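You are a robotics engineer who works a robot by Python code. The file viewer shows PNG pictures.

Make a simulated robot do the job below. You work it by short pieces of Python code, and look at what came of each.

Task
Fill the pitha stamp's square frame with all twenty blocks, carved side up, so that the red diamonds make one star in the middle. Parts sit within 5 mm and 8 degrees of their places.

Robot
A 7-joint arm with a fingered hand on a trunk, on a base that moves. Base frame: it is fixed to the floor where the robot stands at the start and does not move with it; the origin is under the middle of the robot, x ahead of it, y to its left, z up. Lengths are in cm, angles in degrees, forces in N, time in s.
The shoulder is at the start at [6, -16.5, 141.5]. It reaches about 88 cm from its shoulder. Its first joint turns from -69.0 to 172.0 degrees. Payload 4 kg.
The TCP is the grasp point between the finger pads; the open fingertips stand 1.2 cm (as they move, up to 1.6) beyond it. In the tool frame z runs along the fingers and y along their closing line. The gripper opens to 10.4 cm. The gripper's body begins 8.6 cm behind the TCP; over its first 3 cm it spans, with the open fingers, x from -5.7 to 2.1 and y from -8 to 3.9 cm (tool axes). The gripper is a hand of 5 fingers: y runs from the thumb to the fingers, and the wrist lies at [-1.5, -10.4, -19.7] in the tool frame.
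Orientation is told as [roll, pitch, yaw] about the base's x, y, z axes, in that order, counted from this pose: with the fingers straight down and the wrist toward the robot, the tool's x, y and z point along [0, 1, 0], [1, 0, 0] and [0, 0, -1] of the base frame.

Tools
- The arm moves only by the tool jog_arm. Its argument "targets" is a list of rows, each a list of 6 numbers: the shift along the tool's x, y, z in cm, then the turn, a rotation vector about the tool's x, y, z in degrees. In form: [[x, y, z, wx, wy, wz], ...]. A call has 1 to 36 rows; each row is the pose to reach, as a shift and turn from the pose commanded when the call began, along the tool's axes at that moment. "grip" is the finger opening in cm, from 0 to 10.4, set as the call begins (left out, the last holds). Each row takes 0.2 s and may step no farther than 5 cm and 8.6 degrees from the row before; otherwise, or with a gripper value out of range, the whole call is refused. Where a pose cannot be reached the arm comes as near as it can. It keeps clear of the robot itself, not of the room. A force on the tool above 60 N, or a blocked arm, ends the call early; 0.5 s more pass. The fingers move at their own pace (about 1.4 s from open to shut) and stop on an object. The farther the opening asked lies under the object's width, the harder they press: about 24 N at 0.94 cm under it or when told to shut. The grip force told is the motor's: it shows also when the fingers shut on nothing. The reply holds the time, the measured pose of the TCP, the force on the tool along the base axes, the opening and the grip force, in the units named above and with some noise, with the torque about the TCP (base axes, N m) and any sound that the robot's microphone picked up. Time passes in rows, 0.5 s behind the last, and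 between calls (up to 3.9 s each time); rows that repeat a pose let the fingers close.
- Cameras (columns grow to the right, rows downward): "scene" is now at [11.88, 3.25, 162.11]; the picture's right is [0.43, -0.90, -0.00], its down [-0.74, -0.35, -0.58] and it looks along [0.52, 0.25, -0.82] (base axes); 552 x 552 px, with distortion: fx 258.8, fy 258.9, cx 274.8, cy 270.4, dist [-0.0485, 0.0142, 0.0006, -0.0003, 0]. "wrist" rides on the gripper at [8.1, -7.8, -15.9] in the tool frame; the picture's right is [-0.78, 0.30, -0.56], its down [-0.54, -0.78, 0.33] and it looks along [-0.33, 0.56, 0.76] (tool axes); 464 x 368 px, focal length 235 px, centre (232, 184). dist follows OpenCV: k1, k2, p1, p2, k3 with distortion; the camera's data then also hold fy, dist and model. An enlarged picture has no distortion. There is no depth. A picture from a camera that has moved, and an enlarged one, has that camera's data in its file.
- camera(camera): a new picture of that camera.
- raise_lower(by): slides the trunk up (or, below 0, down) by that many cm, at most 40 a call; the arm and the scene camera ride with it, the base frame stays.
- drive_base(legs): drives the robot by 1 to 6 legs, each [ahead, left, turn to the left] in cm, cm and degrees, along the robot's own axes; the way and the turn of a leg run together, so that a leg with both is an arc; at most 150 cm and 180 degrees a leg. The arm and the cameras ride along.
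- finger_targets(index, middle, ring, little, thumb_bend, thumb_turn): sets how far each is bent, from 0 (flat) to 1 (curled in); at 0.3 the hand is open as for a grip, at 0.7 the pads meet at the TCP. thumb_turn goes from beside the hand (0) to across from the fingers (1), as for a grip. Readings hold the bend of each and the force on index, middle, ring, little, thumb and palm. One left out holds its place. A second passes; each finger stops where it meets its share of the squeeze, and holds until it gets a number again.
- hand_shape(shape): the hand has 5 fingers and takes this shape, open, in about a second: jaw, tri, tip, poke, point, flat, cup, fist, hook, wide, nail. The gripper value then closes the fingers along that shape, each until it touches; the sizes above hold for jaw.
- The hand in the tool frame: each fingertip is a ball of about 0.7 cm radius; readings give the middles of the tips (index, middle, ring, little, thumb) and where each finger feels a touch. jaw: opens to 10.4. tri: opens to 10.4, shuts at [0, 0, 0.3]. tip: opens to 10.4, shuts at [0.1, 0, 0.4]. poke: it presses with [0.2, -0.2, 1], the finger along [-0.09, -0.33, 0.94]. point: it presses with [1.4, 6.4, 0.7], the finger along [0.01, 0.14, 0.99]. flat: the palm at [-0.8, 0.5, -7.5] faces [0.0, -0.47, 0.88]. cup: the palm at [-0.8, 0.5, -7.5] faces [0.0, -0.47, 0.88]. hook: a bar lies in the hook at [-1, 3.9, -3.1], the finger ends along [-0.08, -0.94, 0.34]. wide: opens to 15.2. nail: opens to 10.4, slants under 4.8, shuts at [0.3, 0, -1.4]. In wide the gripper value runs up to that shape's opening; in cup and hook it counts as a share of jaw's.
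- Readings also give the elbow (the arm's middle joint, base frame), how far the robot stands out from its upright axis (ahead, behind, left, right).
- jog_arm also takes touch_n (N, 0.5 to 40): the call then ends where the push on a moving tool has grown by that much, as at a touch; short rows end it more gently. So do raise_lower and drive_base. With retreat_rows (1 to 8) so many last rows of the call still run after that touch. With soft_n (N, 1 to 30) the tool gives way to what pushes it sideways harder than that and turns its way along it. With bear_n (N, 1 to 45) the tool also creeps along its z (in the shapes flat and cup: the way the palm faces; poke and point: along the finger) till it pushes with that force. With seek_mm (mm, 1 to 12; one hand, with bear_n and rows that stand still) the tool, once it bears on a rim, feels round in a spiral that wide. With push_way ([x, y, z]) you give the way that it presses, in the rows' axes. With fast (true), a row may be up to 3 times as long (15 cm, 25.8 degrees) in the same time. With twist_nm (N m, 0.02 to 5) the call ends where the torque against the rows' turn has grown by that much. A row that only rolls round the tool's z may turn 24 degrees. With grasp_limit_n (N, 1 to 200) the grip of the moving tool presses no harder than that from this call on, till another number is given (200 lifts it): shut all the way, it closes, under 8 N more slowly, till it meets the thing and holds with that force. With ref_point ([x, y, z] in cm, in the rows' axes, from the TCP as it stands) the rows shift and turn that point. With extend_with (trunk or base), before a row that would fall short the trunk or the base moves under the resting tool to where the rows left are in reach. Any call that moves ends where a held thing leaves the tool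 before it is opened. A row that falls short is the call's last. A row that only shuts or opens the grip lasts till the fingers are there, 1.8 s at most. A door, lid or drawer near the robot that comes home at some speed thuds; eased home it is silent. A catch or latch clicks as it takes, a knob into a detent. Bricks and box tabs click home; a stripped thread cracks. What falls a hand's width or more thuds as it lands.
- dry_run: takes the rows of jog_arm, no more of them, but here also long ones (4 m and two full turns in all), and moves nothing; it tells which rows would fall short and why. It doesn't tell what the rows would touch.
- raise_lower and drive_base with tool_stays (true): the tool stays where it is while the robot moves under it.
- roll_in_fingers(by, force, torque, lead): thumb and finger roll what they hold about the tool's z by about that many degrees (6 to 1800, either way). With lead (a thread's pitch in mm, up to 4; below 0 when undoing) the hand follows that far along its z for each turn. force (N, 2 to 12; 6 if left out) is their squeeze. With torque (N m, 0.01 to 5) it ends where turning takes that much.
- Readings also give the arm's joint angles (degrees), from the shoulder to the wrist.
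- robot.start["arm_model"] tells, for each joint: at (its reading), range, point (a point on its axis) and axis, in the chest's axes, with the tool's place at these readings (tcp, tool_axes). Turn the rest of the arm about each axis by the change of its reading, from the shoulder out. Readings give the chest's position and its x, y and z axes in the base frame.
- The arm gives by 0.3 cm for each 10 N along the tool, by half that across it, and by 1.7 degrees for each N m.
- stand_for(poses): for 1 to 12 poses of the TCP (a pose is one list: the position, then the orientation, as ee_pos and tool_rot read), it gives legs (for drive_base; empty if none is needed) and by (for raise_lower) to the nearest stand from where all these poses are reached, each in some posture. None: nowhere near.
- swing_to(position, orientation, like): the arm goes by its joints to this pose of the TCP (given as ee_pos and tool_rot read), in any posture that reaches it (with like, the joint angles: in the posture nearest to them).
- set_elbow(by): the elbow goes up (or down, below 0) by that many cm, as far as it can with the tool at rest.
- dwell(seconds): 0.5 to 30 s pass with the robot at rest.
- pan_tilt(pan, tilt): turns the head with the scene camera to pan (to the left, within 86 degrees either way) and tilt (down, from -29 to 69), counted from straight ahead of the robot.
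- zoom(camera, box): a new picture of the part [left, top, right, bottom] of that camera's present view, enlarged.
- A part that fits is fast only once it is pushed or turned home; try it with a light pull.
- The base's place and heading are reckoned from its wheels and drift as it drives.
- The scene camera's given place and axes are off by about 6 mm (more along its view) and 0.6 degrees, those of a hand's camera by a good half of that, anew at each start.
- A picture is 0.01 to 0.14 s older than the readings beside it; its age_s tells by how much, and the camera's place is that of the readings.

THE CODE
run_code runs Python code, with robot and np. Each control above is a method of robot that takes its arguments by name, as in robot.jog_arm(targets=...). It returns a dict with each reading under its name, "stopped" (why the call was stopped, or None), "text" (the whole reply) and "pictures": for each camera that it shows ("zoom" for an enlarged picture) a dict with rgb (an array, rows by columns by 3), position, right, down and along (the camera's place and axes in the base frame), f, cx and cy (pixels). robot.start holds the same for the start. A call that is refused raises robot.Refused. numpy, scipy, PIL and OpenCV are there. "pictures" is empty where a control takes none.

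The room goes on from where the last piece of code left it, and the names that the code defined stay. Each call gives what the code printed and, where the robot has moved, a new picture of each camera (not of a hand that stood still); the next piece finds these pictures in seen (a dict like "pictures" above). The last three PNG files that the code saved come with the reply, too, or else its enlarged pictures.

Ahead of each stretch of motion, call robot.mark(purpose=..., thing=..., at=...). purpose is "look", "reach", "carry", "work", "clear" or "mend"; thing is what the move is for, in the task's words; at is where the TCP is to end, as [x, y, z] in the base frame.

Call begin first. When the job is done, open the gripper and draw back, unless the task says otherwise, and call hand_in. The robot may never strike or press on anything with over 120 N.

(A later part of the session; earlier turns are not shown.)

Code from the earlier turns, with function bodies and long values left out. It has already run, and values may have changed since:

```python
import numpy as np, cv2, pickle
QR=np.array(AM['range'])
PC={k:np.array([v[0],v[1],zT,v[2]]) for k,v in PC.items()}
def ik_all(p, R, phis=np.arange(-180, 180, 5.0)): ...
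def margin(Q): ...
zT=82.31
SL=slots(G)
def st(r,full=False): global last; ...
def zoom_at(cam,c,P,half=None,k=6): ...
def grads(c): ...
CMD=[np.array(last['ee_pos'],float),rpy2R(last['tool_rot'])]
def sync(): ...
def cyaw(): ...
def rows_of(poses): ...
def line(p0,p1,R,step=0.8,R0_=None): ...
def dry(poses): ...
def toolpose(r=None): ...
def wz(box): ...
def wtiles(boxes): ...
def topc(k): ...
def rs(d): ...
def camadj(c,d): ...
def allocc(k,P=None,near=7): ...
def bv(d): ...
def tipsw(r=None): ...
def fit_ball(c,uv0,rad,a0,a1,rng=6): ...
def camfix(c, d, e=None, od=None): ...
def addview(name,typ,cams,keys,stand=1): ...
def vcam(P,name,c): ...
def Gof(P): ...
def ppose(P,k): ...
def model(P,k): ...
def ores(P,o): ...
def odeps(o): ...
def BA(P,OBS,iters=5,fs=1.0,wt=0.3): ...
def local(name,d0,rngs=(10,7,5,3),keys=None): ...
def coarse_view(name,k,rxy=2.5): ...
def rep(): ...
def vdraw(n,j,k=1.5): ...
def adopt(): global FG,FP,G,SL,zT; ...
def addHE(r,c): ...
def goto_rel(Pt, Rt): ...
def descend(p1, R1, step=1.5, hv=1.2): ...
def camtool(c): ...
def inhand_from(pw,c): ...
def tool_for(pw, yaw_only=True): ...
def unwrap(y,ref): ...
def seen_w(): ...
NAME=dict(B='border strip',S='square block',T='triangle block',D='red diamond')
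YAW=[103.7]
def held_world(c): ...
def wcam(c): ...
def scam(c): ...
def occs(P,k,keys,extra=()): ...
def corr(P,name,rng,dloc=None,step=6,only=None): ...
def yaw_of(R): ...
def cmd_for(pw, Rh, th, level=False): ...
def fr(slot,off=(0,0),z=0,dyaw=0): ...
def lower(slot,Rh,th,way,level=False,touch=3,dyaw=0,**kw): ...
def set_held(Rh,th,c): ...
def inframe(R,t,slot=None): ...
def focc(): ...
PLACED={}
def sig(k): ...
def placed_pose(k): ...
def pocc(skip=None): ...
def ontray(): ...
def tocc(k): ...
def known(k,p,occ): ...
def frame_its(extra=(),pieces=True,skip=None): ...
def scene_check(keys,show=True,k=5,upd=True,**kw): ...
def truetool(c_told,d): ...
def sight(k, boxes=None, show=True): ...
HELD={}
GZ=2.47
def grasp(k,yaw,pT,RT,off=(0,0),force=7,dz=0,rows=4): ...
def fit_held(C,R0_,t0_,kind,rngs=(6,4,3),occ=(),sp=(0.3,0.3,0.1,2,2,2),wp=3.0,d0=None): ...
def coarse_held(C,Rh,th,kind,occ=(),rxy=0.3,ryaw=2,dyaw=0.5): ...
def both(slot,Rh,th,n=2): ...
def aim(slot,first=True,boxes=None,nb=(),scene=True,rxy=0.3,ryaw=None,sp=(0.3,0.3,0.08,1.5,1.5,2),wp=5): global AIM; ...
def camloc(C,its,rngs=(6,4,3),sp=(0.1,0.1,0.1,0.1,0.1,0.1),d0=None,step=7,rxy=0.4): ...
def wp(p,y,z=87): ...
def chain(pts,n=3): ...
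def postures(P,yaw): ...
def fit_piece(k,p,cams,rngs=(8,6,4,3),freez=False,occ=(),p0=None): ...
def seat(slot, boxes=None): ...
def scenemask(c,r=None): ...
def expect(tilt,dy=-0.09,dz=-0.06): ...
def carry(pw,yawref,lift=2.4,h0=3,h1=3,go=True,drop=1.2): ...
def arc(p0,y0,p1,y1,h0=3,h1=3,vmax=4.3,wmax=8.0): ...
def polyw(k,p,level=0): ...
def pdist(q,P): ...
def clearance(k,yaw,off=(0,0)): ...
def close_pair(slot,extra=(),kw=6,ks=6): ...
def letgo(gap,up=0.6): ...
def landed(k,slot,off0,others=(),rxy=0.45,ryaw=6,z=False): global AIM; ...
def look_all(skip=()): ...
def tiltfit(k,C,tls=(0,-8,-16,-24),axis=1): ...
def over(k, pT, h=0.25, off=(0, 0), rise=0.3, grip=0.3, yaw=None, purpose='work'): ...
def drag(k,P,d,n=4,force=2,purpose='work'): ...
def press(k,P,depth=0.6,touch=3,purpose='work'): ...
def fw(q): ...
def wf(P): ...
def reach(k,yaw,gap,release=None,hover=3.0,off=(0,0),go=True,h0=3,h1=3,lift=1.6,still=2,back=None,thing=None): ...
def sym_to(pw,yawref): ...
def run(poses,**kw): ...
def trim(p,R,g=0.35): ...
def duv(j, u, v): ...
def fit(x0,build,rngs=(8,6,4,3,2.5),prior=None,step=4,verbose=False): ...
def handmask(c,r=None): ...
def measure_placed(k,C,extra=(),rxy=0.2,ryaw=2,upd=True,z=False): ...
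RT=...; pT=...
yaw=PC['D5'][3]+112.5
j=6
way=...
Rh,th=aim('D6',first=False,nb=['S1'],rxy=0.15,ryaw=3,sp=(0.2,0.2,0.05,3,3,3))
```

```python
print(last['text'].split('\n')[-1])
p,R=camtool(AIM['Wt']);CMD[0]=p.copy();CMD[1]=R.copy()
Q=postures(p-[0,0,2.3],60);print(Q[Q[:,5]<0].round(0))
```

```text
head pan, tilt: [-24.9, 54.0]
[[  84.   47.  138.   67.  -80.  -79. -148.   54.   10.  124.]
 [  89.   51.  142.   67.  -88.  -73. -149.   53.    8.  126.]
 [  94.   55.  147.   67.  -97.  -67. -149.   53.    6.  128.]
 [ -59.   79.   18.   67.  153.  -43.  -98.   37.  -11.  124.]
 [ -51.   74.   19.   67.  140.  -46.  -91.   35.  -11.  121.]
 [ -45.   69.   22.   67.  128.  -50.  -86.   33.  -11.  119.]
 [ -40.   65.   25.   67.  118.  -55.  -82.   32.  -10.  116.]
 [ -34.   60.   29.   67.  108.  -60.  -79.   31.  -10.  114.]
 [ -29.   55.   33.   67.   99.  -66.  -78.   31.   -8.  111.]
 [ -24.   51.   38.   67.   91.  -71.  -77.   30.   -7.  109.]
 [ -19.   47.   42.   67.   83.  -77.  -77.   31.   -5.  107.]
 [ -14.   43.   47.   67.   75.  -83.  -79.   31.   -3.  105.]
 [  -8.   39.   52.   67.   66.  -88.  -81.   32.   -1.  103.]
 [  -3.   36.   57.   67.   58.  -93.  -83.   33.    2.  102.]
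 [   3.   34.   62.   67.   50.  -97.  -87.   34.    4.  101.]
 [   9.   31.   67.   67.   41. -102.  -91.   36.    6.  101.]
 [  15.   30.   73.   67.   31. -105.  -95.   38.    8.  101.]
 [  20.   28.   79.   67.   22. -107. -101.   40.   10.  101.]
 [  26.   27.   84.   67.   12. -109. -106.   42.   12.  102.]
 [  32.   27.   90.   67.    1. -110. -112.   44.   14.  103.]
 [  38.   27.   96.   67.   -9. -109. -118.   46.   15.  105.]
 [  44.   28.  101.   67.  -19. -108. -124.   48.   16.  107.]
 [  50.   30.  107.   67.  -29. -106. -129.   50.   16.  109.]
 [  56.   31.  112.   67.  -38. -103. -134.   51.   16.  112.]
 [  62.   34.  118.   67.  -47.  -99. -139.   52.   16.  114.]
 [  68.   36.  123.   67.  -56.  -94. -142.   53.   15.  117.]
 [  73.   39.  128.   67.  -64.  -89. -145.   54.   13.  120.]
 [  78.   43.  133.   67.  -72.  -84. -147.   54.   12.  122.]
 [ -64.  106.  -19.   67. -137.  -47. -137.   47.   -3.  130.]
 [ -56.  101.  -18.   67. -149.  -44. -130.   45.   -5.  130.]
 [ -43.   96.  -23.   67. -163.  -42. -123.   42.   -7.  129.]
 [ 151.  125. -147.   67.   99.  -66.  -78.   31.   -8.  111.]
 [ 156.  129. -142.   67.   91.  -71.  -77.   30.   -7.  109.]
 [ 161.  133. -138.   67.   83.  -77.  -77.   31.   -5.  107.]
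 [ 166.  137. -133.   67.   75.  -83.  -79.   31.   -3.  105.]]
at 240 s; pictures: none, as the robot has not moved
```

```python
qn=np.array(last['joint angles']);c0_=np.array(last['chest position']);Rc=np.array(last['chest axes']).T
pt,Rt=cmd_for(fr('D6',duv(6,0.1,0.25),0.05),Rh,th)
for dz in (-12,-9,-6,-4,-2.4,0,3,6,9):
    for nm,(P_,R_) in (('now',CMD),('tgt',(pt,Rt))):
        Q=ik_all(Rc.T@(P_-c0_-[0,0,dz]),Rc.T@R_,np.arange(-180,180,0.5))
        if Q is None: print(dz,nm,None);continue
        m=margin(Q).min(1);k=(np.abs(Q[:,:7]-qn).max(1)<75)
        j=np.where(k,m,-99).argmax();print(dz,nm,round(m[j],1),Q[j,:7].round(0))
```

```text
-12 now 35.6 [  96.  111. -111.   81.  128.  -57.  -74.]
-12 tgt 31.0 [  96.  109. -116.   78.  133.  -55.  -79.]
-9 now 30.4 [  94.  109. -116.   79.  134.  -53.  -79.]
-9 tgt 24.8 [  96.  106. -122.   75.  139.  -51.  -85.]
-6 now 24.1 [  95.  107. -123.   77.  140.  -49.  -85.]
-6 tgt 17.0 [  96.  103. -130.   72.  147.  -47.  -91.]
-4 now 19.0 [  95.  105. -128.   75.  145.  -47.  -89.]
-4 tgt 11.3 [ 157.  130. -136.   70.   88.  -78.  -75.]
-2.4 now 14.1 [  96.  103. -133.   73.  150.  -45.  -93.]
-2.4 tgt 9.3 [ 158.  130. -138.   68.   88.  -76.  -77.]
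0 now 10.1 [ 156.  131. -137.   70.   88.  -76.  -76.]
0 tgt 6.6 [ 160.  131. -140.   64.   88.  -75.  -80.]
3 now 6.5 [ 159.  132. -141.   65.   88.  -73.  -80.]
3 tgt 3.3 [ 163.  132. -144.   59.   88.  -73.  -84.]
6 now 3.2 [ 162.  133. -144.   60.   88.  -72.  -84.]
6 tgt -0.2 [ 167.  132. -147.   53.   88.  -71.  -89.]
9 now 0.1 [ 166.  133. -147.   54.   88.  -70.  -89.]
9 tgt -8.7 [ 170.  131. -156.   45.   95.  -66.  -95.]
at 240 s; pictures: none, as the robot has not moved
```

```python
_run=run
def run(poses,**kw):
    p0=CMD[0].copy();m0=np.array(last['ee_pos']);r=_run(poses,**kw)
    if not r['stopped'] and 'bear_n' not in kw and np.linalg.norm((np.array(r['ee_pos'])-m0)-(CMD[0]-p0))>0.8:
        print('FELL SHORT');sync();r['stopped']='short'
    return r
def lower(slot,Rh,th,way,level=False,touch=3,dyaw=0,**kw):
    ps=[cmd_for(fr(slot,o,z,dyaw),Rh,th,level) for o,z in way]
    r=robot.dry_run(targets=rows_of(ps))
    if 'every row' not in r['text']: print(r['text']);raise RuntimeError('not in reach')
    robot.mark(purpose='carry',thing=NAME[HELD['k'][0]],at=ps[-1][0].tolist())
    return run(ps,touch_n=touch,**kw)
robot.mark(purpose='carry',thing='red diamond',at=pt.tolist())
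st(robot.raise_lower(by=-5,tool_stays=True),True)
Rh,th=aim('D6',first=False,rxy=0.1,ryaw=2,sp=(0.2,0.2,0.05,3,3,3))
p,R=camtool(AIM['Wt']);trim(p,R,1.0)
```

```text
time: 241.6
ee_pos: [65.34, -3.56, 86.26]
tool_rot: [-0.1, -1.4, 60.2]
contact_force: [-0.6, 0.3, -0.5]
ft_torque: [0.0, 0.0, -0.01]
finger_gap: 1.34
grip_force: 7.1
shape: tip
bend: [0.63, 1.0, 1.0, 1.0, 0.65, 1.0]
finger forces: [7.2, 0.0, 0.1, 0.0, 7.2, 0.0]
fingertips: [[0.08, 1.51, 0.3], [-0.81, -0.11, -5.89], [-2.52, -0.52, -6.5], [-3.75, -0.54, -7.07], [0.06, -1.57, 0.3]]
touch: [[0.07, 1.01, 0.45], -, -, -, [-0.05, -1.14, 0.44]]
joint angles: [91.9, 105.0, -123.9, 75.0, 144.9, -47.3, -88.6]
elbow: [32.97, -11.79, 122.31]
trunk travel left (down, up): [-73.2, 17.8]
robot x, y, heading: [6.68, 30.38, 32.9]
stands out: [35.2, 24.0, 24.0, 72.4]
chest position: [7.44, 30.36, 123.54]
chest axes: [[0.839, 0.5441, -0.0003], [-0.5441, 0.839, 0.0048], [0.0029, -0.0038, 1.0]]
head pan, tilt: [-24.9, 54.0]
corr [-0.03  0.25  0.05 -0.04 -0.04 -0.  ] inl 0.80 0.78 true-cmd [-0.04  0.    0.1 ] [ 0.08 -0.02  0.05]
held D5 off -0.133 0.245 z 2.527 yaw 0.76 tilt -0.6 -0.1 score 6.7 n 525 inl 0.72 shift in hand [-0.05 -0.    0.01] dyaw 1.3
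at 242 s; pictures: scene, wrist, r1.png
```

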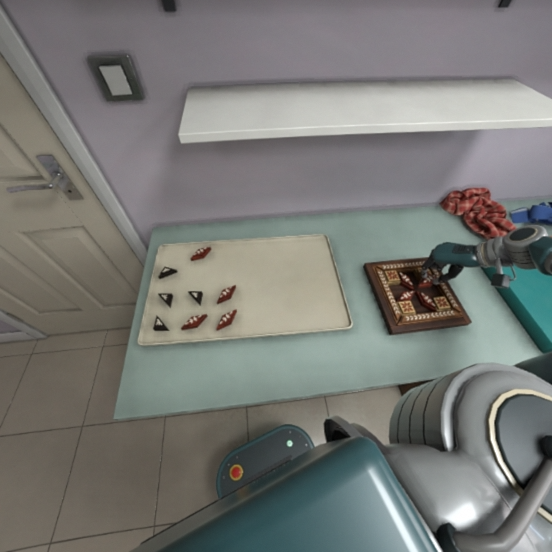

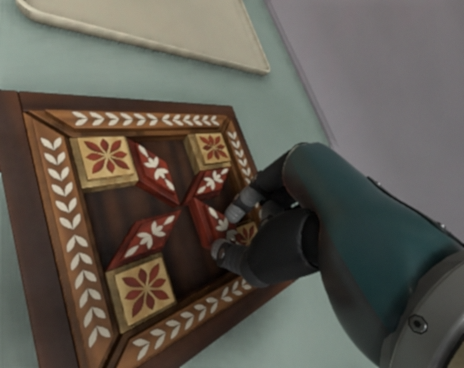

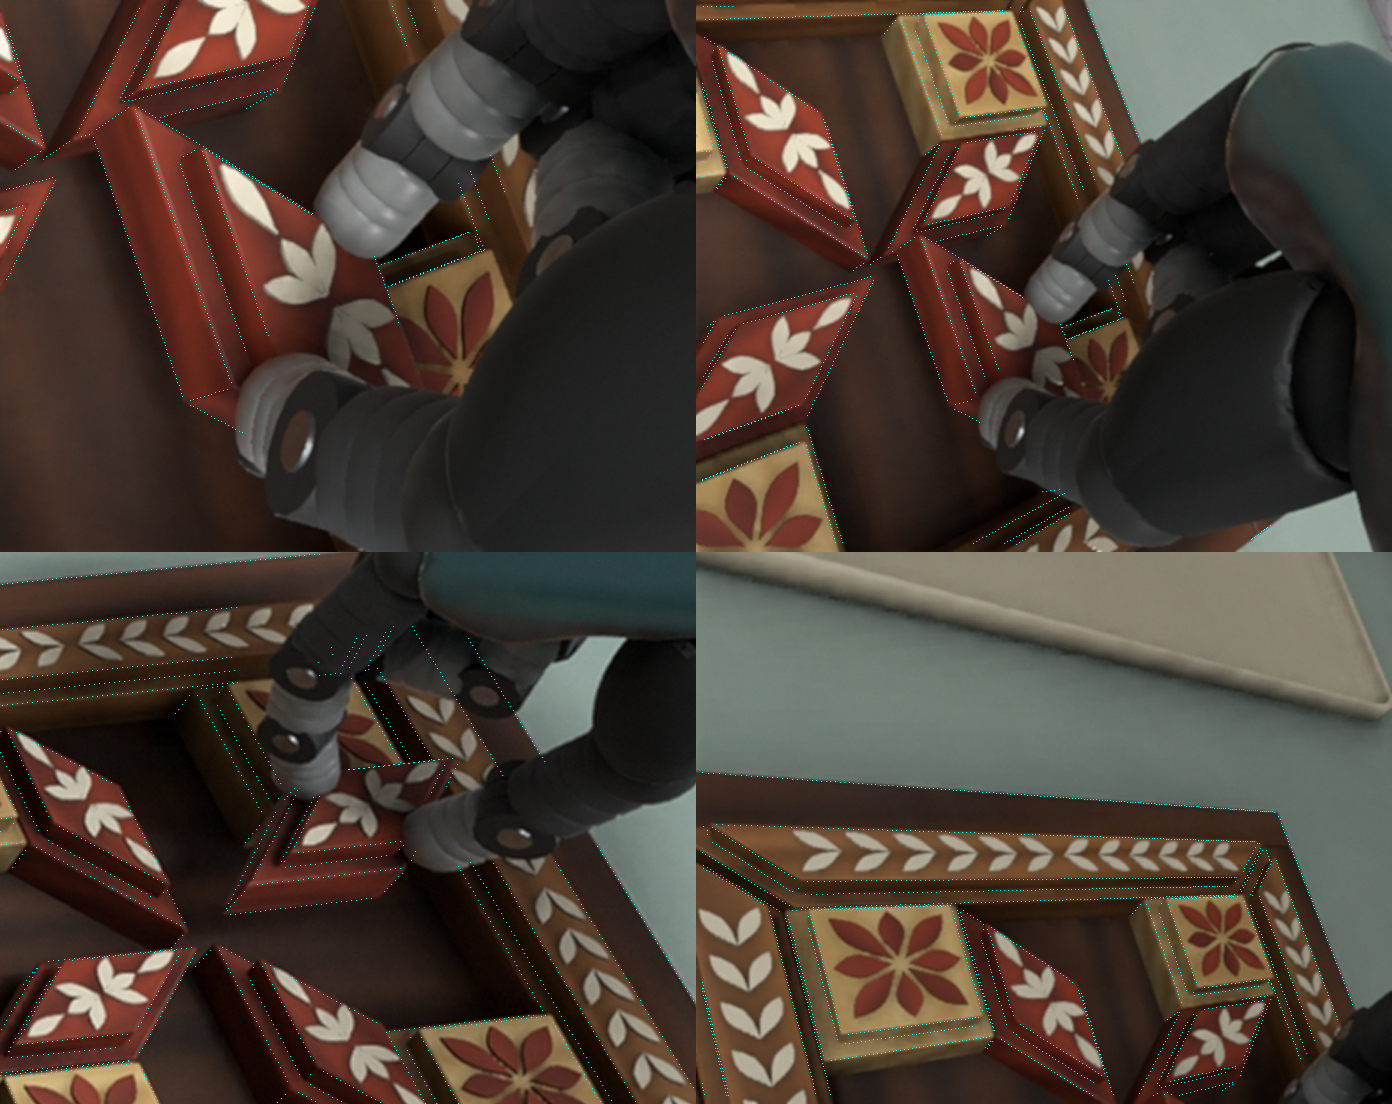

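```python
j=6; way=[(duv(j,u,v),z) for u,v,z in [(-0.05,-0.05,2.1),(0,-0.03,1.7),(0,-0.03,1.2),(0.01,-0.02,0.7),(0.03,0.03,0.25),(0.07,0.12,0.12),(0.11,0.24,0.08),(0.12,0.31,0.04)]]
r=lower('D6',Rh,th,way,touch=3)
Rh,th=aim('D6',first=False,rxy=0.15,ryaw=3,sp=(0.2,0.2,0.05,3,3,3))
```

```text
t244.0 stop: stopped in row 8: the force on the tool changed by as much as was asked; the commanded pose now lies on the row's line, as far along as the tool got pos [65.69, -3.69, 83.7] rot [-0.3, -1.4, 59.5] F [-1.2, 0.3, 0.9] gap 1.34 grip 7.0 ff [7.2, 0.0, 0.0, 0.1, 7.8, 0.1]
corr [-0.08  0.04  0.07 -0.04 -0.03 -0.01] inl 0.79 0.79 true-cmd [ 0.02  0.01 -0.08] [ 0.01  0.04 -0.06]
held D5 off 0.174 -0.086 z 0.031 yaw 0.07 tilt -0.3 0.0 score 6.9 n 514 inl 0.73 shift in hand [ 0.02 -0.02 -0.  ] dyaw 0.1
at 244 s; pictures: scene, wrist, r1.png
```

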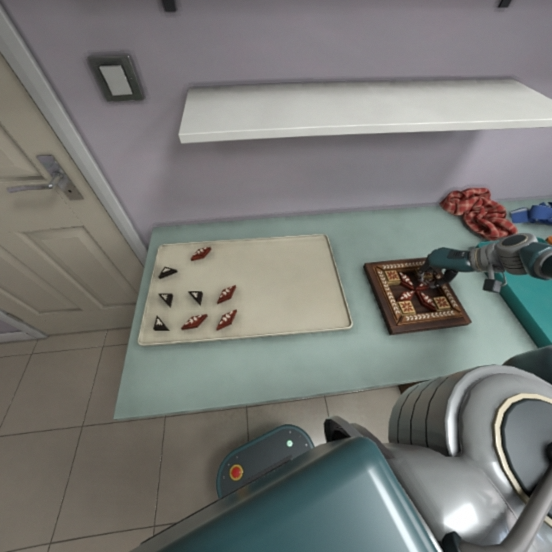

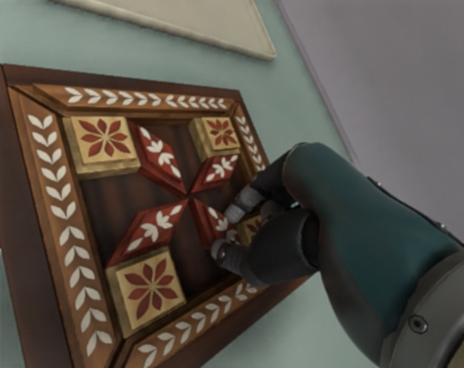

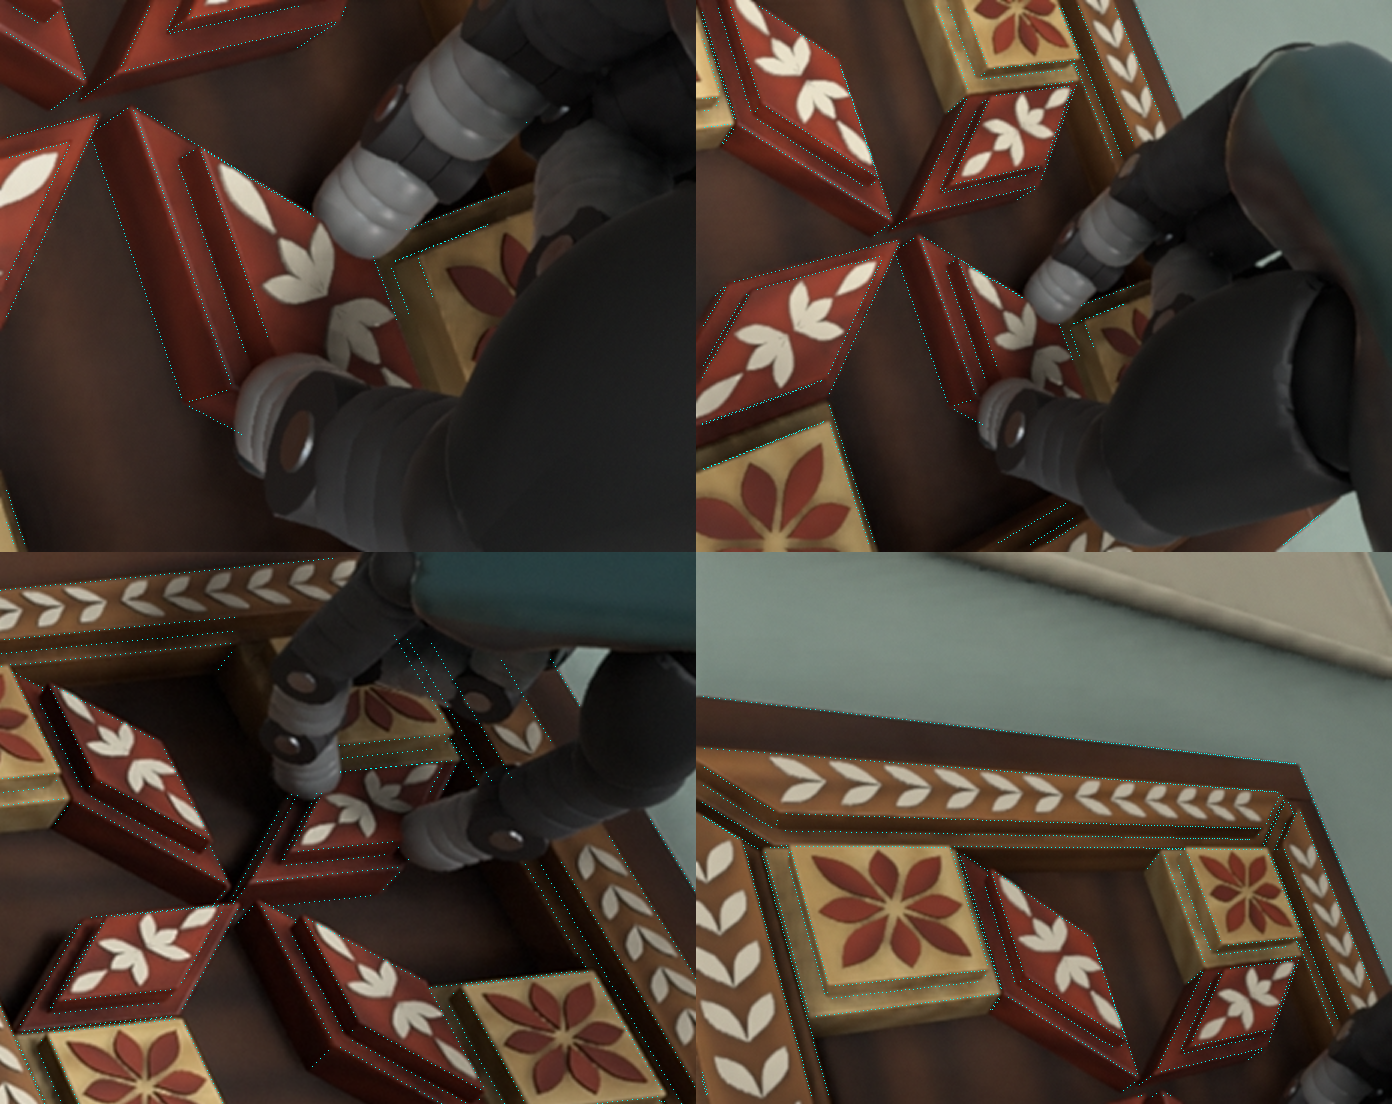

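```python
import inspect,types
fs={k:v for k,v in globals().items() if isinstance(v,types.FunctionType)}
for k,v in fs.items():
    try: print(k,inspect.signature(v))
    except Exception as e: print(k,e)
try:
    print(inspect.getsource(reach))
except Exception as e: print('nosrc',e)
print(SL); print(PC); print(PLACED); print(HELD.keys(), YAW)
```

```text
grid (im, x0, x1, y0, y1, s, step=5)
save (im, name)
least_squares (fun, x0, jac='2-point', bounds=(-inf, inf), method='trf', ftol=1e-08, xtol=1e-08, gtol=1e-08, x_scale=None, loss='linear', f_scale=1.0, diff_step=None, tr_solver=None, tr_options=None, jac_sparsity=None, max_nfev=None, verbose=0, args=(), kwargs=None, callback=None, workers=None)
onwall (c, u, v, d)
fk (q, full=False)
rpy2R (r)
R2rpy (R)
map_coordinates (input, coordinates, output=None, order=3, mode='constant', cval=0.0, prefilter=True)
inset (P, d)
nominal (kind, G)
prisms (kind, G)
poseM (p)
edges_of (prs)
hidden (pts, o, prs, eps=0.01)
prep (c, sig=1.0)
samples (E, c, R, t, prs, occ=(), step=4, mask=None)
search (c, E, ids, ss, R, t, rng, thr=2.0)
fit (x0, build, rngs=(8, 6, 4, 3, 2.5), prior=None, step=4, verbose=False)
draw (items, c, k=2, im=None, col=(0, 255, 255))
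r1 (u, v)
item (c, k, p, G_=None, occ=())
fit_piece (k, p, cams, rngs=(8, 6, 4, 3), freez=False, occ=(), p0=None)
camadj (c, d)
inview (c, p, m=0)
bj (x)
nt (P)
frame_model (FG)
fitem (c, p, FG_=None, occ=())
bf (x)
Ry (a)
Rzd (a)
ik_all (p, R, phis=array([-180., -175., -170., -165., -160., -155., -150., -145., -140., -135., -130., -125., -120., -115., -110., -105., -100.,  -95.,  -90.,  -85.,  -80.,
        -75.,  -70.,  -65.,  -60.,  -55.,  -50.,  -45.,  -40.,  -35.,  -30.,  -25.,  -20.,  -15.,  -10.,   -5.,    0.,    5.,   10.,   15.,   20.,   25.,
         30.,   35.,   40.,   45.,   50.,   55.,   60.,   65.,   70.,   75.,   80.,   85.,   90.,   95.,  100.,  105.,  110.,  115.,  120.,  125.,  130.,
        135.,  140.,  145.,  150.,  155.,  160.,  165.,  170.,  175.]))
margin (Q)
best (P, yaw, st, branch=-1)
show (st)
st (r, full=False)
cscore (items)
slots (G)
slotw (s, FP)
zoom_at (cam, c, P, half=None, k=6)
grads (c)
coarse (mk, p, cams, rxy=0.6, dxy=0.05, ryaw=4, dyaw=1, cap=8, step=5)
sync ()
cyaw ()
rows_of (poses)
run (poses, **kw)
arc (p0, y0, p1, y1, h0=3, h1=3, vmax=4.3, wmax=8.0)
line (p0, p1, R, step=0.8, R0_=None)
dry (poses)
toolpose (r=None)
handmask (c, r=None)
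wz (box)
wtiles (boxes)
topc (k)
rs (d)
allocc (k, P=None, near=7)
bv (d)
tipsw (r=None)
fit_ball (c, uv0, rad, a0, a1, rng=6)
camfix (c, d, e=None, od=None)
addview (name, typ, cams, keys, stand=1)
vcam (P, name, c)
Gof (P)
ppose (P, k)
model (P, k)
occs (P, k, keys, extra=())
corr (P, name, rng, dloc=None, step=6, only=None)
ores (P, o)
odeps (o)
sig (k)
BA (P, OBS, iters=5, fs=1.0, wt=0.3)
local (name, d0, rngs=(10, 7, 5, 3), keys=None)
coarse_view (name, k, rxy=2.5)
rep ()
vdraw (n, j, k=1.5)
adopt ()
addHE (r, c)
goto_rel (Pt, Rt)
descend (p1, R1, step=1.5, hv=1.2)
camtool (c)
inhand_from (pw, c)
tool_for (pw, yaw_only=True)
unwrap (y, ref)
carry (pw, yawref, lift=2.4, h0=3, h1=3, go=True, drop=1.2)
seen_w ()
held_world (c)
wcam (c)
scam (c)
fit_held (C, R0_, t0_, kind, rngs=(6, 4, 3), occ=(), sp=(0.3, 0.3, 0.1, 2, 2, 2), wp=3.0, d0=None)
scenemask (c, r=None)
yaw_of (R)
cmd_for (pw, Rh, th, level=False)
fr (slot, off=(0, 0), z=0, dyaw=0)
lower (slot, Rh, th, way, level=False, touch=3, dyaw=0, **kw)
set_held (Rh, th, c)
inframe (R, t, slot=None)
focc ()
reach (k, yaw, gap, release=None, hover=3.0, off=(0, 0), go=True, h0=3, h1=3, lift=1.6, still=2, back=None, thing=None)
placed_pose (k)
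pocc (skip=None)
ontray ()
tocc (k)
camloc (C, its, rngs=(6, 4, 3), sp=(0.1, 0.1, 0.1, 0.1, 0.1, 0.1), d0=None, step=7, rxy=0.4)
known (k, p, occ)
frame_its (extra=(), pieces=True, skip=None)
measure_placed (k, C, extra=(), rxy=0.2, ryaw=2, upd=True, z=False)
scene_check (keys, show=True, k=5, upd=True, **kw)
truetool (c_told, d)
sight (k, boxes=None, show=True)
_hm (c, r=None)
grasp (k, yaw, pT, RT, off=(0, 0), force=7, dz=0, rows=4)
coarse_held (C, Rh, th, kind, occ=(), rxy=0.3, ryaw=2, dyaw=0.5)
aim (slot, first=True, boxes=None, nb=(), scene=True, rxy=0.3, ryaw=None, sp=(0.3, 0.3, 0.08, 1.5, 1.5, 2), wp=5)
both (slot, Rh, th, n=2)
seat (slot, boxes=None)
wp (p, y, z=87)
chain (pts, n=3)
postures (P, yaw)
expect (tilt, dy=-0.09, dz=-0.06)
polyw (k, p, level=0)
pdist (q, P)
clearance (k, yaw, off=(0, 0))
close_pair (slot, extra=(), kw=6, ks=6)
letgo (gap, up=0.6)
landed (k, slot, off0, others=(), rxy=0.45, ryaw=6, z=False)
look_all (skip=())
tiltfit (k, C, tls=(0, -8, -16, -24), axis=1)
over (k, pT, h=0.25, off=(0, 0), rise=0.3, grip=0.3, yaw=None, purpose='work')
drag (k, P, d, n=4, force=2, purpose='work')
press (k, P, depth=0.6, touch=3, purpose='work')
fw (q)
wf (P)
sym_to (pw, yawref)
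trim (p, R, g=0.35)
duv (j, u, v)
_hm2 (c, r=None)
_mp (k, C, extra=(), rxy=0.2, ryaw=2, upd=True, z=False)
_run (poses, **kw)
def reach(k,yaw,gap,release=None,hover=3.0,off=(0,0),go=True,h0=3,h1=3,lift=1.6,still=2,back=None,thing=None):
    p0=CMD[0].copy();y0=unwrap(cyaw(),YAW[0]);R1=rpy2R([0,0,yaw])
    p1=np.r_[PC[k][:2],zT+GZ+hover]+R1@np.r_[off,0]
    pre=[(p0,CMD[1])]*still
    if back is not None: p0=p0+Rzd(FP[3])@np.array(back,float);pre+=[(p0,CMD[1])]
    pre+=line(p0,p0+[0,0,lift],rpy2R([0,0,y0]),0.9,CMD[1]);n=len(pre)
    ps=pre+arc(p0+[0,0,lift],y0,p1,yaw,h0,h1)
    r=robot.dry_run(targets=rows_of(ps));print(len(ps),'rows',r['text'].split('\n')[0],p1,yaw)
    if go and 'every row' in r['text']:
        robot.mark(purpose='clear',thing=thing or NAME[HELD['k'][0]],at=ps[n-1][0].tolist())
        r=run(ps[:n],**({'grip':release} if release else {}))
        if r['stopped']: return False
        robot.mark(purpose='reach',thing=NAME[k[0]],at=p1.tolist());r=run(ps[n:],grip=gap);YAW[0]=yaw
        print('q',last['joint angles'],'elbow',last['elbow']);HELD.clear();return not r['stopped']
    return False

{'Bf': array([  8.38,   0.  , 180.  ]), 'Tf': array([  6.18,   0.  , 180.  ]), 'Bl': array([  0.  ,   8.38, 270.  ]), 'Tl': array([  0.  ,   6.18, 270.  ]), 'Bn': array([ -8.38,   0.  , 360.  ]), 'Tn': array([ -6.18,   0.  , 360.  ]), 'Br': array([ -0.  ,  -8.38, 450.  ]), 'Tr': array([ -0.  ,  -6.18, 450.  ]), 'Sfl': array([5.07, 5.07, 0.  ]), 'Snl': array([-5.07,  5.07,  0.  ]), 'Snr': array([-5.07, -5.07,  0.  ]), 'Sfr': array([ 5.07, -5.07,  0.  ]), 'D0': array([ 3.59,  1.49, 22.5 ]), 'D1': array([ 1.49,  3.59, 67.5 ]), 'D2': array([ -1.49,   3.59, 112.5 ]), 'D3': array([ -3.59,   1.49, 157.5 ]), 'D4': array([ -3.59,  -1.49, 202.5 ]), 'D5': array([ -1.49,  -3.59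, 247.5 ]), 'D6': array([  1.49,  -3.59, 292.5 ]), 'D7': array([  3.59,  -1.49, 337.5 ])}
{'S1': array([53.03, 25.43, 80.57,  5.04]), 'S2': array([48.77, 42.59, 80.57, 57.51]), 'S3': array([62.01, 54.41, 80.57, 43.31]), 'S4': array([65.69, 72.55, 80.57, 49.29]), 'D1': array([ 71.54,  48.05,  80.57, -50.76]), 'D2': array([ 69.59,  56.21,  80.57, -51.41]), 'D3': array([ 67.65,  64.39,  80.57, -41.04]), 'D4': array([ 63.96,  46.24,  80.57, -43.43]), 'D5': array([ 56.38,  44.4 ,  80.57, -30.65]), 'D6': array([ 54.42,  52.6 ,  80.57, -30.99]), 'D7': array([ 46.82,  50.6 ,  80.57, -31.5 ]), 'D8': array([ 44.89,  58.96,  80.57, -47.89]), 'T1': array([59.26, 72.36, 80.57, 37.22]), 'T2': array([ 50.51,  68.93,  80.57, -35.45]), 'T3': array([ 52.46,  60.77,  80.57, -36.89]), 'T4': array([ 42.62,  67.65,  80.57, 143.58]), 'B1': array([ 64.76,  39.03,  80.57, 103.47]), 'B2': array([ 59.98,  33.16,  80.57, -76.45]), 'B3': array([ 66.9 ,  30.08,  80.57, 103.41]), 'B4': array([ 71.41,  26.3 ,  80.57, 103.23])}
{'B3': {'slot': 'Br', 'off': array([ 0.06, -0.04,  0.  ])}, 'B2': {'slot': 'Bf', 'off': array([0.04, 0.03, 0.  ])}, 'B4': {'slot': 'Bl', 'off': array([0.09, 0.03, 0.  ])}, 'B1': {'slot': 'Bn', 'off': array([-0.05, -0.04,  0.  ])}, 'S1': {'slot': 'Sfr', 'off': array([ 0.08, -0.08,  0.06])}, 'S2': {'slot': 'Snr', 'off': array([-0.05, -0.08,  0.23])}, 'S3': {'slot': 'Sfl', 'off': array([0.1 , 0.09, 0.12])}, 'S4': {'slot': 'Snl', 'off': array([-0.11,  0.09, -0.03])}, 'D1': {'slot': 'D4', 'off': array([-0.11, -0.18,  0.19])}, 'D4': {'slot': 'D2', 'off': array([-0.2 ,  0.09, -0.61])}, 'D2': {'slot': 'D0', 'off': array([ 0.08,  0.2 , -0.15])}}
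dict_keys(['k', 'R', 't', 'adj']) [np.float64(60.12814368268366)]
at 244 s; pictures: none, as the robot has not moved
```

```python
def pinfo(P,yaw):
    Q=postures(np.array(P,float),yaw)
    if len(Q)==0: return 'none'
    m=margin(Q).min(1);b=Q[np.argmax(m)]
    Qn=Q[Q[:,5]<0];Qp=Q[Q[:,5]>=0]
    s=''
    for nm,QQ in (('q6<0',Qn),('q6>0',Qp)):
        if len(QQ):
            m=margin(QQ).min(1);b=QQ[np.argmax(m)];s+=' | %s n%d m%.0f q%s ez %.0f-%.0f'%(nm,len(QQ),m.max(),np.round(b[:7]).astype(int).tolist(),QQ[:,9].min(),QQ[:,9].max())
    return s
for k in ['T1','T2','T3','T4']:
    for dy in (0,180,22.5,-22.5,157.5,202.5):
        y=unwrap(PC[k][3]+dy,40)
        print(k,dy,round(y),pinfo(np.r_[PC[k][:2],zT+GZ],y))
for s in ['Tf','Tl','Tn','Tr']:
    for dy in (0,180):
        y=unwrap(fr(s)[3]+dy,40);print(s,dy,round(y),pinfo(fr(s)[:3]+[0,0,3.4],y))
print([(j['range']) for j in robot.start['arm_model']['joints']] if 'joints' in robot.start['arm_model'] else robot.start['arm_model'])
```

```text
T1 0 37  | q6<0 n17 m32 q[69, 9, -93, 64, 39, -57, 67] ez 98-125 | q6>0 n11 m30 q[79, 7, -111, 64, -130, 49, -103] ez 99-125
Traceback (most recent call last):
  File "code100", line 14, in <module>
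    print(k,dy,round(y),pinfo(np.r_[PC[k][:2],zT+GZ],y))
                        ~~~~~^^^^^^^^^^^^^^^^^^^^^^^^^^
  File "code100", line 2, in pinfo
    Q=postures(np.array(P,float),yaw)
  File "code45", line 15, in postures
    Q=ik_all(Rc.T@(P-c),Rc.T@rpy2R([0,0,yaw]),np.arange(-180,180,10.));m=margin(Q).min(1)
                                                                         ~~~~~~^^^
  File "code13", line 23, in margin
    def margin(Q): return np.minimum(Q[:,:7]-QR[:,0],QR[:,1]-Q[:,:7])
                                     ~^^^^^^
TypeError: 'NoneType' object is not subscriptable
at 244 s; pictures: none, as the robot has not moved
```

```python
_post=postures
def postures(P,yaw):
    try: return _post(P,yaw)
    except TypeError: return np.zeros((0,10))
for k in ['T1','T2','T3','T4']:
    for dy in (0,180,22.5,-22.5,157.5,202.5):
        y=unwrap(PC[k][3]+dy,40)
        print(k,dy,round(y),pinfo(np.r_[PC[k][:2],zT+GZ],y))
for s in ['Tf','Tl','Tn','Tr']:
    for dy in (0,180):
        y=unwrap(fr(s)[3]+dy,40);print(s,dy,round(y),pinfo(fr(s)[:3]+[0,0,3.4],y))
print(QR)
for k in ['D3','D6','D7','D8']:
    for dy in (112.5,67.5):
        y=unwrap(PC[k][3]+dy,40)
        print(k,dy,round(y),pinfo(np.r_[PC[k][:2],zT+GZ],y))
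for s in ['D1','D3','D5','D7']:
    for y in (-75,-30,15,60,105,150):
        print(s,y,pinfo(fr(s)[:3]+[0,0,3.4],y))
```

```text
T1 0 37  | q6<0 n17 m32 q[69, 9, -93, 64, 39, -57, 67] ez 98-125 | q6>0 n11 m30 q[79, 7, -111, 64, -130, 49, -103] ez 99-125
T1 180 217 none
T1 22.5 60  | q6<0 n17 m36 q[70, 13, -94, 63, 53, -42, 38] ez 98-123 | q6>0 n11 m35 q[75, 12, -104, 63, -122, 38, -137] ez 101-123
T1 -22.5 15  | q6<0 n16 m26 q[68, 3, -91, 58, 34, -71, 86] ez 99-123 | q6>0 n12 m25 q[72, 2, -100, 58, -139, 68, -90] ez 99-123
T1 157.5 195 none
T1 202.5 -120 none
T2 0 -35  | q6<0 n14 m14 q[69, -9, -96, 52, 47, -101, 133] ez 101-122 | q6>0 n11 m14 q[69, -9, -96, 52, -133, 101, -47] ez 101-122
T2 180 145  | q6<0 n16 m30 q[71, 7, -93, 46, 119, -65, -85] ez 102-119 | q6>0 n16 m30 q[71, 7, -93, 46, -61, 65, 95] ez 102-121
T2 22.5 -13  | q6<0 n16 m21 q[70, -2, -98, 67, 41, -94, 121] ez 97-125 | q6>0 n12 m21 q[70, -2, -98, 67, -139, 94, -59] ez 97-125
T2 -22.5 -58  | q6<0 n9 m4 q[68, -19, -93, 30, 53, -104, 143] ez 108-116 | q6>0 n8 m4 q[68, -19, -93, 30, -127, 104, -37] ez 109-116
T2 157.5 122  | q6<0 n16 m39 q[71, 16, -95, 63, 109, -47, -55] ez 98-122 | q6>0 n17 m39 q[71, 16, -95, 63, -71, 47, 125] ez 98-124
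T2 202.5 167  | q6<0 n19 m15 q[71, -8, -90, 18, 116, -86, -113] ez 110-115 | q6>0 n17 m15 q[71, -8, -90, 18, -64, 86, 67] ez 110-115
T3 0 -37  | q6<0 n12 m23 q[83, 2, -118, 74, 69, -92, 149] ez 96-126 | q6>0 n12 m23 q[83, 2, -118, 74, -111, 92, -31] ez 96-126
T3 180 143  | q6<0 n16 m46 q[67, 23, -87, 65, 111, -65, -80] ez 98-121 | q6>0 n16 m46 q[67, 23, -87, 65, -69, 65, 100] ez 98-123
T3 22.5 -14  | q6<0 n13 m27 q[85, 7, -120, 85, 58, -85, 137] ez 95-127 | q6>0 n10 m27 q[85, 7, -120, 85, -122, 85, -43] ez 95-127
T3 -22.5 -59  | q6<0 n7 m12 q[76, 0, -108, 62, 72, -103, 158] ez 110-123 | q6>0 n7 m18 q[85, -5, -125, 62, -91, 92, -20] ez 110-123
T3 157.5 121  | q6<0 n16 m53 q[66, 30, -88, 77, 101, -50, -52] ez 95-123 | q6>0 n16 m47 q[73, 30, -99, 77, -70, 43, 125] ez 95-125
T3 202.5 166  | q6<0 n14 m37 q[72, 15, -96, 52, 120, -78, -104] ez 101-121 | q6>0 n15 m37 q[72, 15, -96, 52, -60, 78, 76] ez 101-122
T4 0 144  | q6<0 n15 m37 q[69, 14, -94, 69, 108, -56, -67] ez 97-122 | q6>0 n16 m37 q[69, 14, -94, 69, -72, 56, 113] ez 97-124
T4 180 -36  | q6<0 n7 m11 q[76, -12, -112, 64, 67, -100, 151] ez 107-122 | q6>0 n7 m11 q[76, -12, -112, 64, -113, 100, -29] ez 107-122
T4 22.5 166  | q6<0 n15 m29 q[69, 6, -92, 56, 113, -73, -91] ez 100-120 | q6>0 n17 m29 q[69, 6, -92, 56, -67, 73, 89] ez 100-123
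T4 -22.5 121  | q6<0 n15 m42 q[62, 19, -85, 81, 84, -49, -34] ez 94-123 | q6>0 n16 m32 q[39, 9, -48, 81, -121, 74, 137] ez 94-126
T4 157.5 -59  | q6<0 n5 m7 q[70, -16, -102, 50, 68, -108, 161] ez 110-118 | q6>0 n5 m7 q[70, -16, -102, 50, -112, 108, -19] ez 110-118
T4 202.5 -14  | q6<0 n15 m16 q[73, -5, -106, 77, 49, -99, 136] ez 95-126 | q6>0 n12 m16 q[73, -5, -106, 77, -131, 99, -44] ez 95-126
Tf 0 195  | q6<0 n11 m25 q[82, 26, 122, 48, -134, -88, 133] ez 106-122 | q6>0 n17 m25 q[82, 26, 122, 48, 46, 88, -47] ez 106-122
Tf 180 15  | q6<0 n43 m46 q[45, 101, -89, 94, 69, -10, 34] ez 94-134 | q6>0 n33 m40 q[-12, 107, -48, 94, 122, 6, -6] ez 95-134
Tl 0 -75  | q6<0 n26 m29 q[72, 88, -107, 111, 50, -86, 143] ez 95-136 | q6>0 n21 m29 q[72, 88, -107, 111, -130, 86, -37] ez 95-136
Tl 180 105  | q6<0 n17 m32 q[-34, 71, 23, 78, 114, -78, -101] ez 100-131 | q6>0 n25 m52 q[-4, 95, -40, 78, -28, 59, 61] ez 100-131
Tn 0 15  | q6<0 n33 m35 q[-27, 20, 63, 109, 52, -77, -27] ez 94-136 | q6>0 n27 m34 q[18, 113, -88, 109, 117, 17, -10] ez 95-136
Tn 180 195  | q6<0 n15 m36 q[77, 13, 111, 83, -116, -79, 108] ez 100-132 | q6>0 n23 m36 q[77, 13, 111, 83, 64, 79, -72] ez 100-132
Tr 0 105  | q6<0 n18 m28 q[-10, 79, -11, 46, 129, -87, -125] ez 105-122 | q6>0 n18 m33 q[25, 86, -64, 46, -32, 82, 49] ez 105-122
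Tr 180 -75  | q6<0 n35 m42 q[38, 96, -79, 98, 52, -69, 130] ez 94-135 | q6>0 n27 m41 q[-6, 100, -42, 98, -123, 63, -45] ez 94-135
[[ -66.  170.]
 [ -23.  147.]
 [-147.  147.]
 [   2.  144.]
 [-164.  164.]
 [-115.  115.]
 [-172.  172.]]
D3 112.5 71  | q6<0 n20 m47 q[69, 24, -88, 58, 79, -37, -4] ez 99-123 | q6>0 n11 m16 q[43, 5, -18, 58, -148, 65, 152] ez 99-123
D3 67.5 26  | q6<0 n18 m43 q[66, 20, -86, 65, 36, -58, 67] ez 98-124 | q6>0 n12 m31 q[77, 19, -107, 65, -133, 51, -103] ez 98-124
D6 112.5 82  | q6<0 n10 m42 q[62, 48, -90, 102, 59, -38, 13] ez 96-126 | q6>0 n7 m21 q[83, 44, -118, 102, -123, 24, -151] ez 96-126
D6 67.5 37  | q6<0 n10 m35 q[69, 41, -102, 109, 27, -64, 85] ez 96-128 | q6>0 n8 m13 q[88, 35, -126, 109, -151, 56, -77] ez 102-128
D7 112.5 81  | q6<0 n10 m28 q[70, 50, -105, 116, 39, -38, 40] ez 94-126 | q6>0 n7 m23 q[70, 50, -105, 116, -141, 38, -140] ez 94-122
D7 67.5 36  | q6<0 n10 m23 q[75, 38, -115, 121, 21, -72, 102] ez 94-126 | q6>0 n6 m8 q[92, 28, -135, 121, -156, 65, -60] ez 108-126
D8 112.5 65  | q6<0 n11 m34 q[76, 31, -111, 110, 29, -52, 74] ez 95-129 | q6>0 n11 m13 q[67, 33, -100, 110, -151, 56, -115] ez 95-129
D8 67.5 20  | q6<0 n11 m31 q[79, 17, -116, 107, 35, -83, 120] ez 95-129 | q6>0 n8 m23 q[86, 13, -124, 107, -140, 78, -53] ez 105-129
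D1 -75  | q6<0 n27 m26 q[-21, 83, -8, 106, 46, -89, 134] ez 95-136 | q6>0 n22 m26 q[-21, 83, -8, 106, -134, 89, -46] ez 95-136
D1 -30  | q6<0 n33 m30 q[-32, 42, 32, 114, 19, -77, 59] ez 95-136 | q6>0 n25 m13 q[62, 100, -103, 114, -151, 55, -70] ez 95-135
D1 15  | q6<0 n39 m38 q[-28, 33, 47, 106, 49, -67, -9] ez 94-136 | q6>0 n32 m29 q[-30, 118, -46, 106, 127, 24, 0] ez 96-136
D1 60  | q6<0 n40 m36 q[-24, 44, 45, 89, 80, -79, -60] ez 94-133 | q6>0 n41 m45 q[42, 102, -90, 89, -18, 30, 86] ez 94-133
D1 105  | q6<0 n17 m35 q[-27, 74, 14, 70, 118, -80, -106] ez 100-130 | q6>0 n24 m48 q[49, 91, -87, 70, -35, 67, 62] ez 100-130
D1 150  | q6<0 n15 m26 q[72, 80, -106, 61, 128, -89, -146] ez 108-126 | q6>0 n15 m26 q[72, 80, -106, 61, -52, 89, 34] ez 108-126
D3 -75  | q6<0 n26 m31 q[61, 96, -101, 113, 47, -80, 141] ez 95-136 | q6>0 n22 m31 q[-34, 113, -25, 113, -123, 60, -23] ez 96-136
D3 -30  | q6<0 n34 m26 q[-36, 32, 42, 118, 19, -76, 49] ez 94-136 | q6>0 n23 m9 q[84, 8, 124, 118, 155, 59, 89] ez 99-132
D3 15  | q6<0 n35 m35 q[-30, 25, 56, 109, 51, -71, -19] ez 94-136 | q6>0 n29 m34 q[14, 111, -81, 109, 130, 15, -21] ez 94-136
D3 60  | q6<0 n34 m32 q[-34, 41, 53, 92, 84, -79, -64] ez 95-134 | q6>0 n36 m40 q[26, 107, -85, 92, 8, 31, 61] ez 95-134
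D3 105  | q6<0 n23 m25 q[-41, 65, 35, 76, 110, -85, -106] ez 101-131 | q6>0 n37 m49 q[22, 98, -71, 76, -24, 63, 52] ez 101-131
D3 150  | q6<0 n19 m25 q[70, 88, -106, 70, 126, -86, -147] ez 108-129 | q6>0 n21 m29 q[70, 88, -106, 70, -54, 86, 33] ez 108-130
D5 -75  | q6<0 n30 m38 q[48, 97, -88, 104, 50, -73, 134] ez 94-135 | q6>0 n23 m40 q[-21, 106, -32, 104, -122, 60, -36] ez 96-135
D5 -30  | q6<0 n37 m35 q[-29, 32, 47, 109, 21, -74, 37] ez 95-136 | q6>0 n30 m16 q[89, 19, 124, 109, 148, 53, 85] ez 95-135
D5 15  | q6<0 n40 m40 q[-22, 29, 60, 98, 52, -75, -28] ez 94-135 | q6>0 n30 m38 q[31, 109, -91, 98, 89, 5, 16] ez 94-135
D5 60  | q6<0 n39 m33 q[-33, 49, 51, 78, 90, -78, -71] ez 96-131 | q6>0 n41 m44 q[41, 103, -95, 78, -4, 40, 70] ez 96-131
D5 105  | q6<0 n16 m30 q[-36, 77, 18, 58, 125, -84, -119] ez 103-127 | q6>0 n24 m41 q[28, 91, -72, 58, -27, 74, 50] ez 103-127
D5 150  | q6<0 n15 m17 q[45, 82, -77, 52, 122, -95, -155] ez 110-123 | q6>0 n15 m23 q[75, 82, -116, 52, -49, 92, 22] ez 110-123
D7 -75  | q6<0 n30 m33 q[-26, 85, -3, 97, 48, -82, 127] ez 95-135 | q6>0 n24 m32 q[-26, 85, -3, 97, -132, 82, -53] ez 95-135
D7 -30  | q6<0 n41 m40 q[-26, 41, 37, 104, 21, -74, 48] ez 95-135 | q6>0 n36 m19 q[85, 11, 121, 104, 145, 49, 99] ez 95-135
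D7 15  | q6<0 n42 m45 q[-20, 35, 50, 95, 51, -70, -19] ez 95-134 | q6>0 n30 m39 q[-4, 108, -59, 95, 106, 8, 8] ez 95-134
D7 60  | q6<0 n44 m38 q[-22, 51, 42, 75, 86, -77, -68] ez 96-131 | q6>0 n45 m49 q[24, 98, -74, 75, -8, 39, 78] ez 96-131
D7 105  | q6<0 n18 m31 q[1, 78, -16, 51, 125, -84, -117] ez 103-123 | q6>0 n18 m37 q[37, 84, -71, 51, -37, 78, 57] ez 103-123
D7 150  | q6<0 n15 m16 q[61, 73, -92, 40, 124, -98, -156] ez 111-121 | q6>0 n15 m19 q[72, 72, -112, 40, -47, 96, 22] ez 111-121
at 244 s; pictures: none, as the robot has not moved
```

```python
PLACED['D5']=dict(slot='D6',off=np.array([0.17,-0.09,0]))
y=unwrap(PC['T2'][3]+180,100)
ok=reach('T2',y,3.0,release=2.6,off=(0,-0.38))
print(ok)
if ok:
    pT,RT,v,d=sight('T2');clearance('T2',y,(0,-0.38))
    scene_check(['D5','D1','D4','D2'],rxy=0.15,ryaw=2)
```

```text
30 rows every row is in reach [50.82 68.71 86.04] 144.54626376210726
t246.7 stop: None pos [65.75, -3.92, 85.13] rot [0.0, 0.0, 59.4] F [-0.1, -0.7, -0.3] gap 2.41 grip 0.0 ff [0.0, 0.0, 0.1, 0.0, 0.0, 0.0]
t252.9 stop: None pos [50.96, 68.54, 85.93] rot [0.0, 0.2, 144.3] F [-0.4, -0.1, -0.2] gap 3.24 grip 0.1 ff [0.2, 0.1, 0.0, 0.0, 0.0, 0.0]
q [78.3, 10.3, -102.6, 52.7, 128.3, -61.8, -83.7] elbow [51.05, 34.78, 116.25]
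True
corr [ 0.08  0.09 -0.07  0.   -0.01  0.  ] inl 0.73 T2 [ 50.51  68.95  80.57 -35.16] moved [-0.    0.02  0.    0.29] n 212 inl 0.76 true-cmd [ 0.18 -0.08 -0.11] [-0.03  0.18 -0.17]
tip clearance {0: (4.08, 'T4'), 4: (3.83, 'T3')}
scene corr [ 0.   -0.02 -0.   -0.   -0.   -0.  ] inl 0.94
D5 D6 off 0.164 -0.099 z 0.000 yaw -0.31 score 5.9 n 90 inl 0.81 
D1 D4 off 0.015 -0.238 z 0.000 yaw 2.96 score 1.4 n 29 inl 0.76 POOR
D4 D2 off 0.090 0.120 z 0.000 yaw -0.16 score 0.2 n 13 inl 1.00 POOR
D2 D0 off 0.070 0.241 z 0.000 yaw -2.19 score 2.3 n 44 inl 0.75 POOR
at 253 s; pictures: scene, wrist, r1.png, sc.png
```

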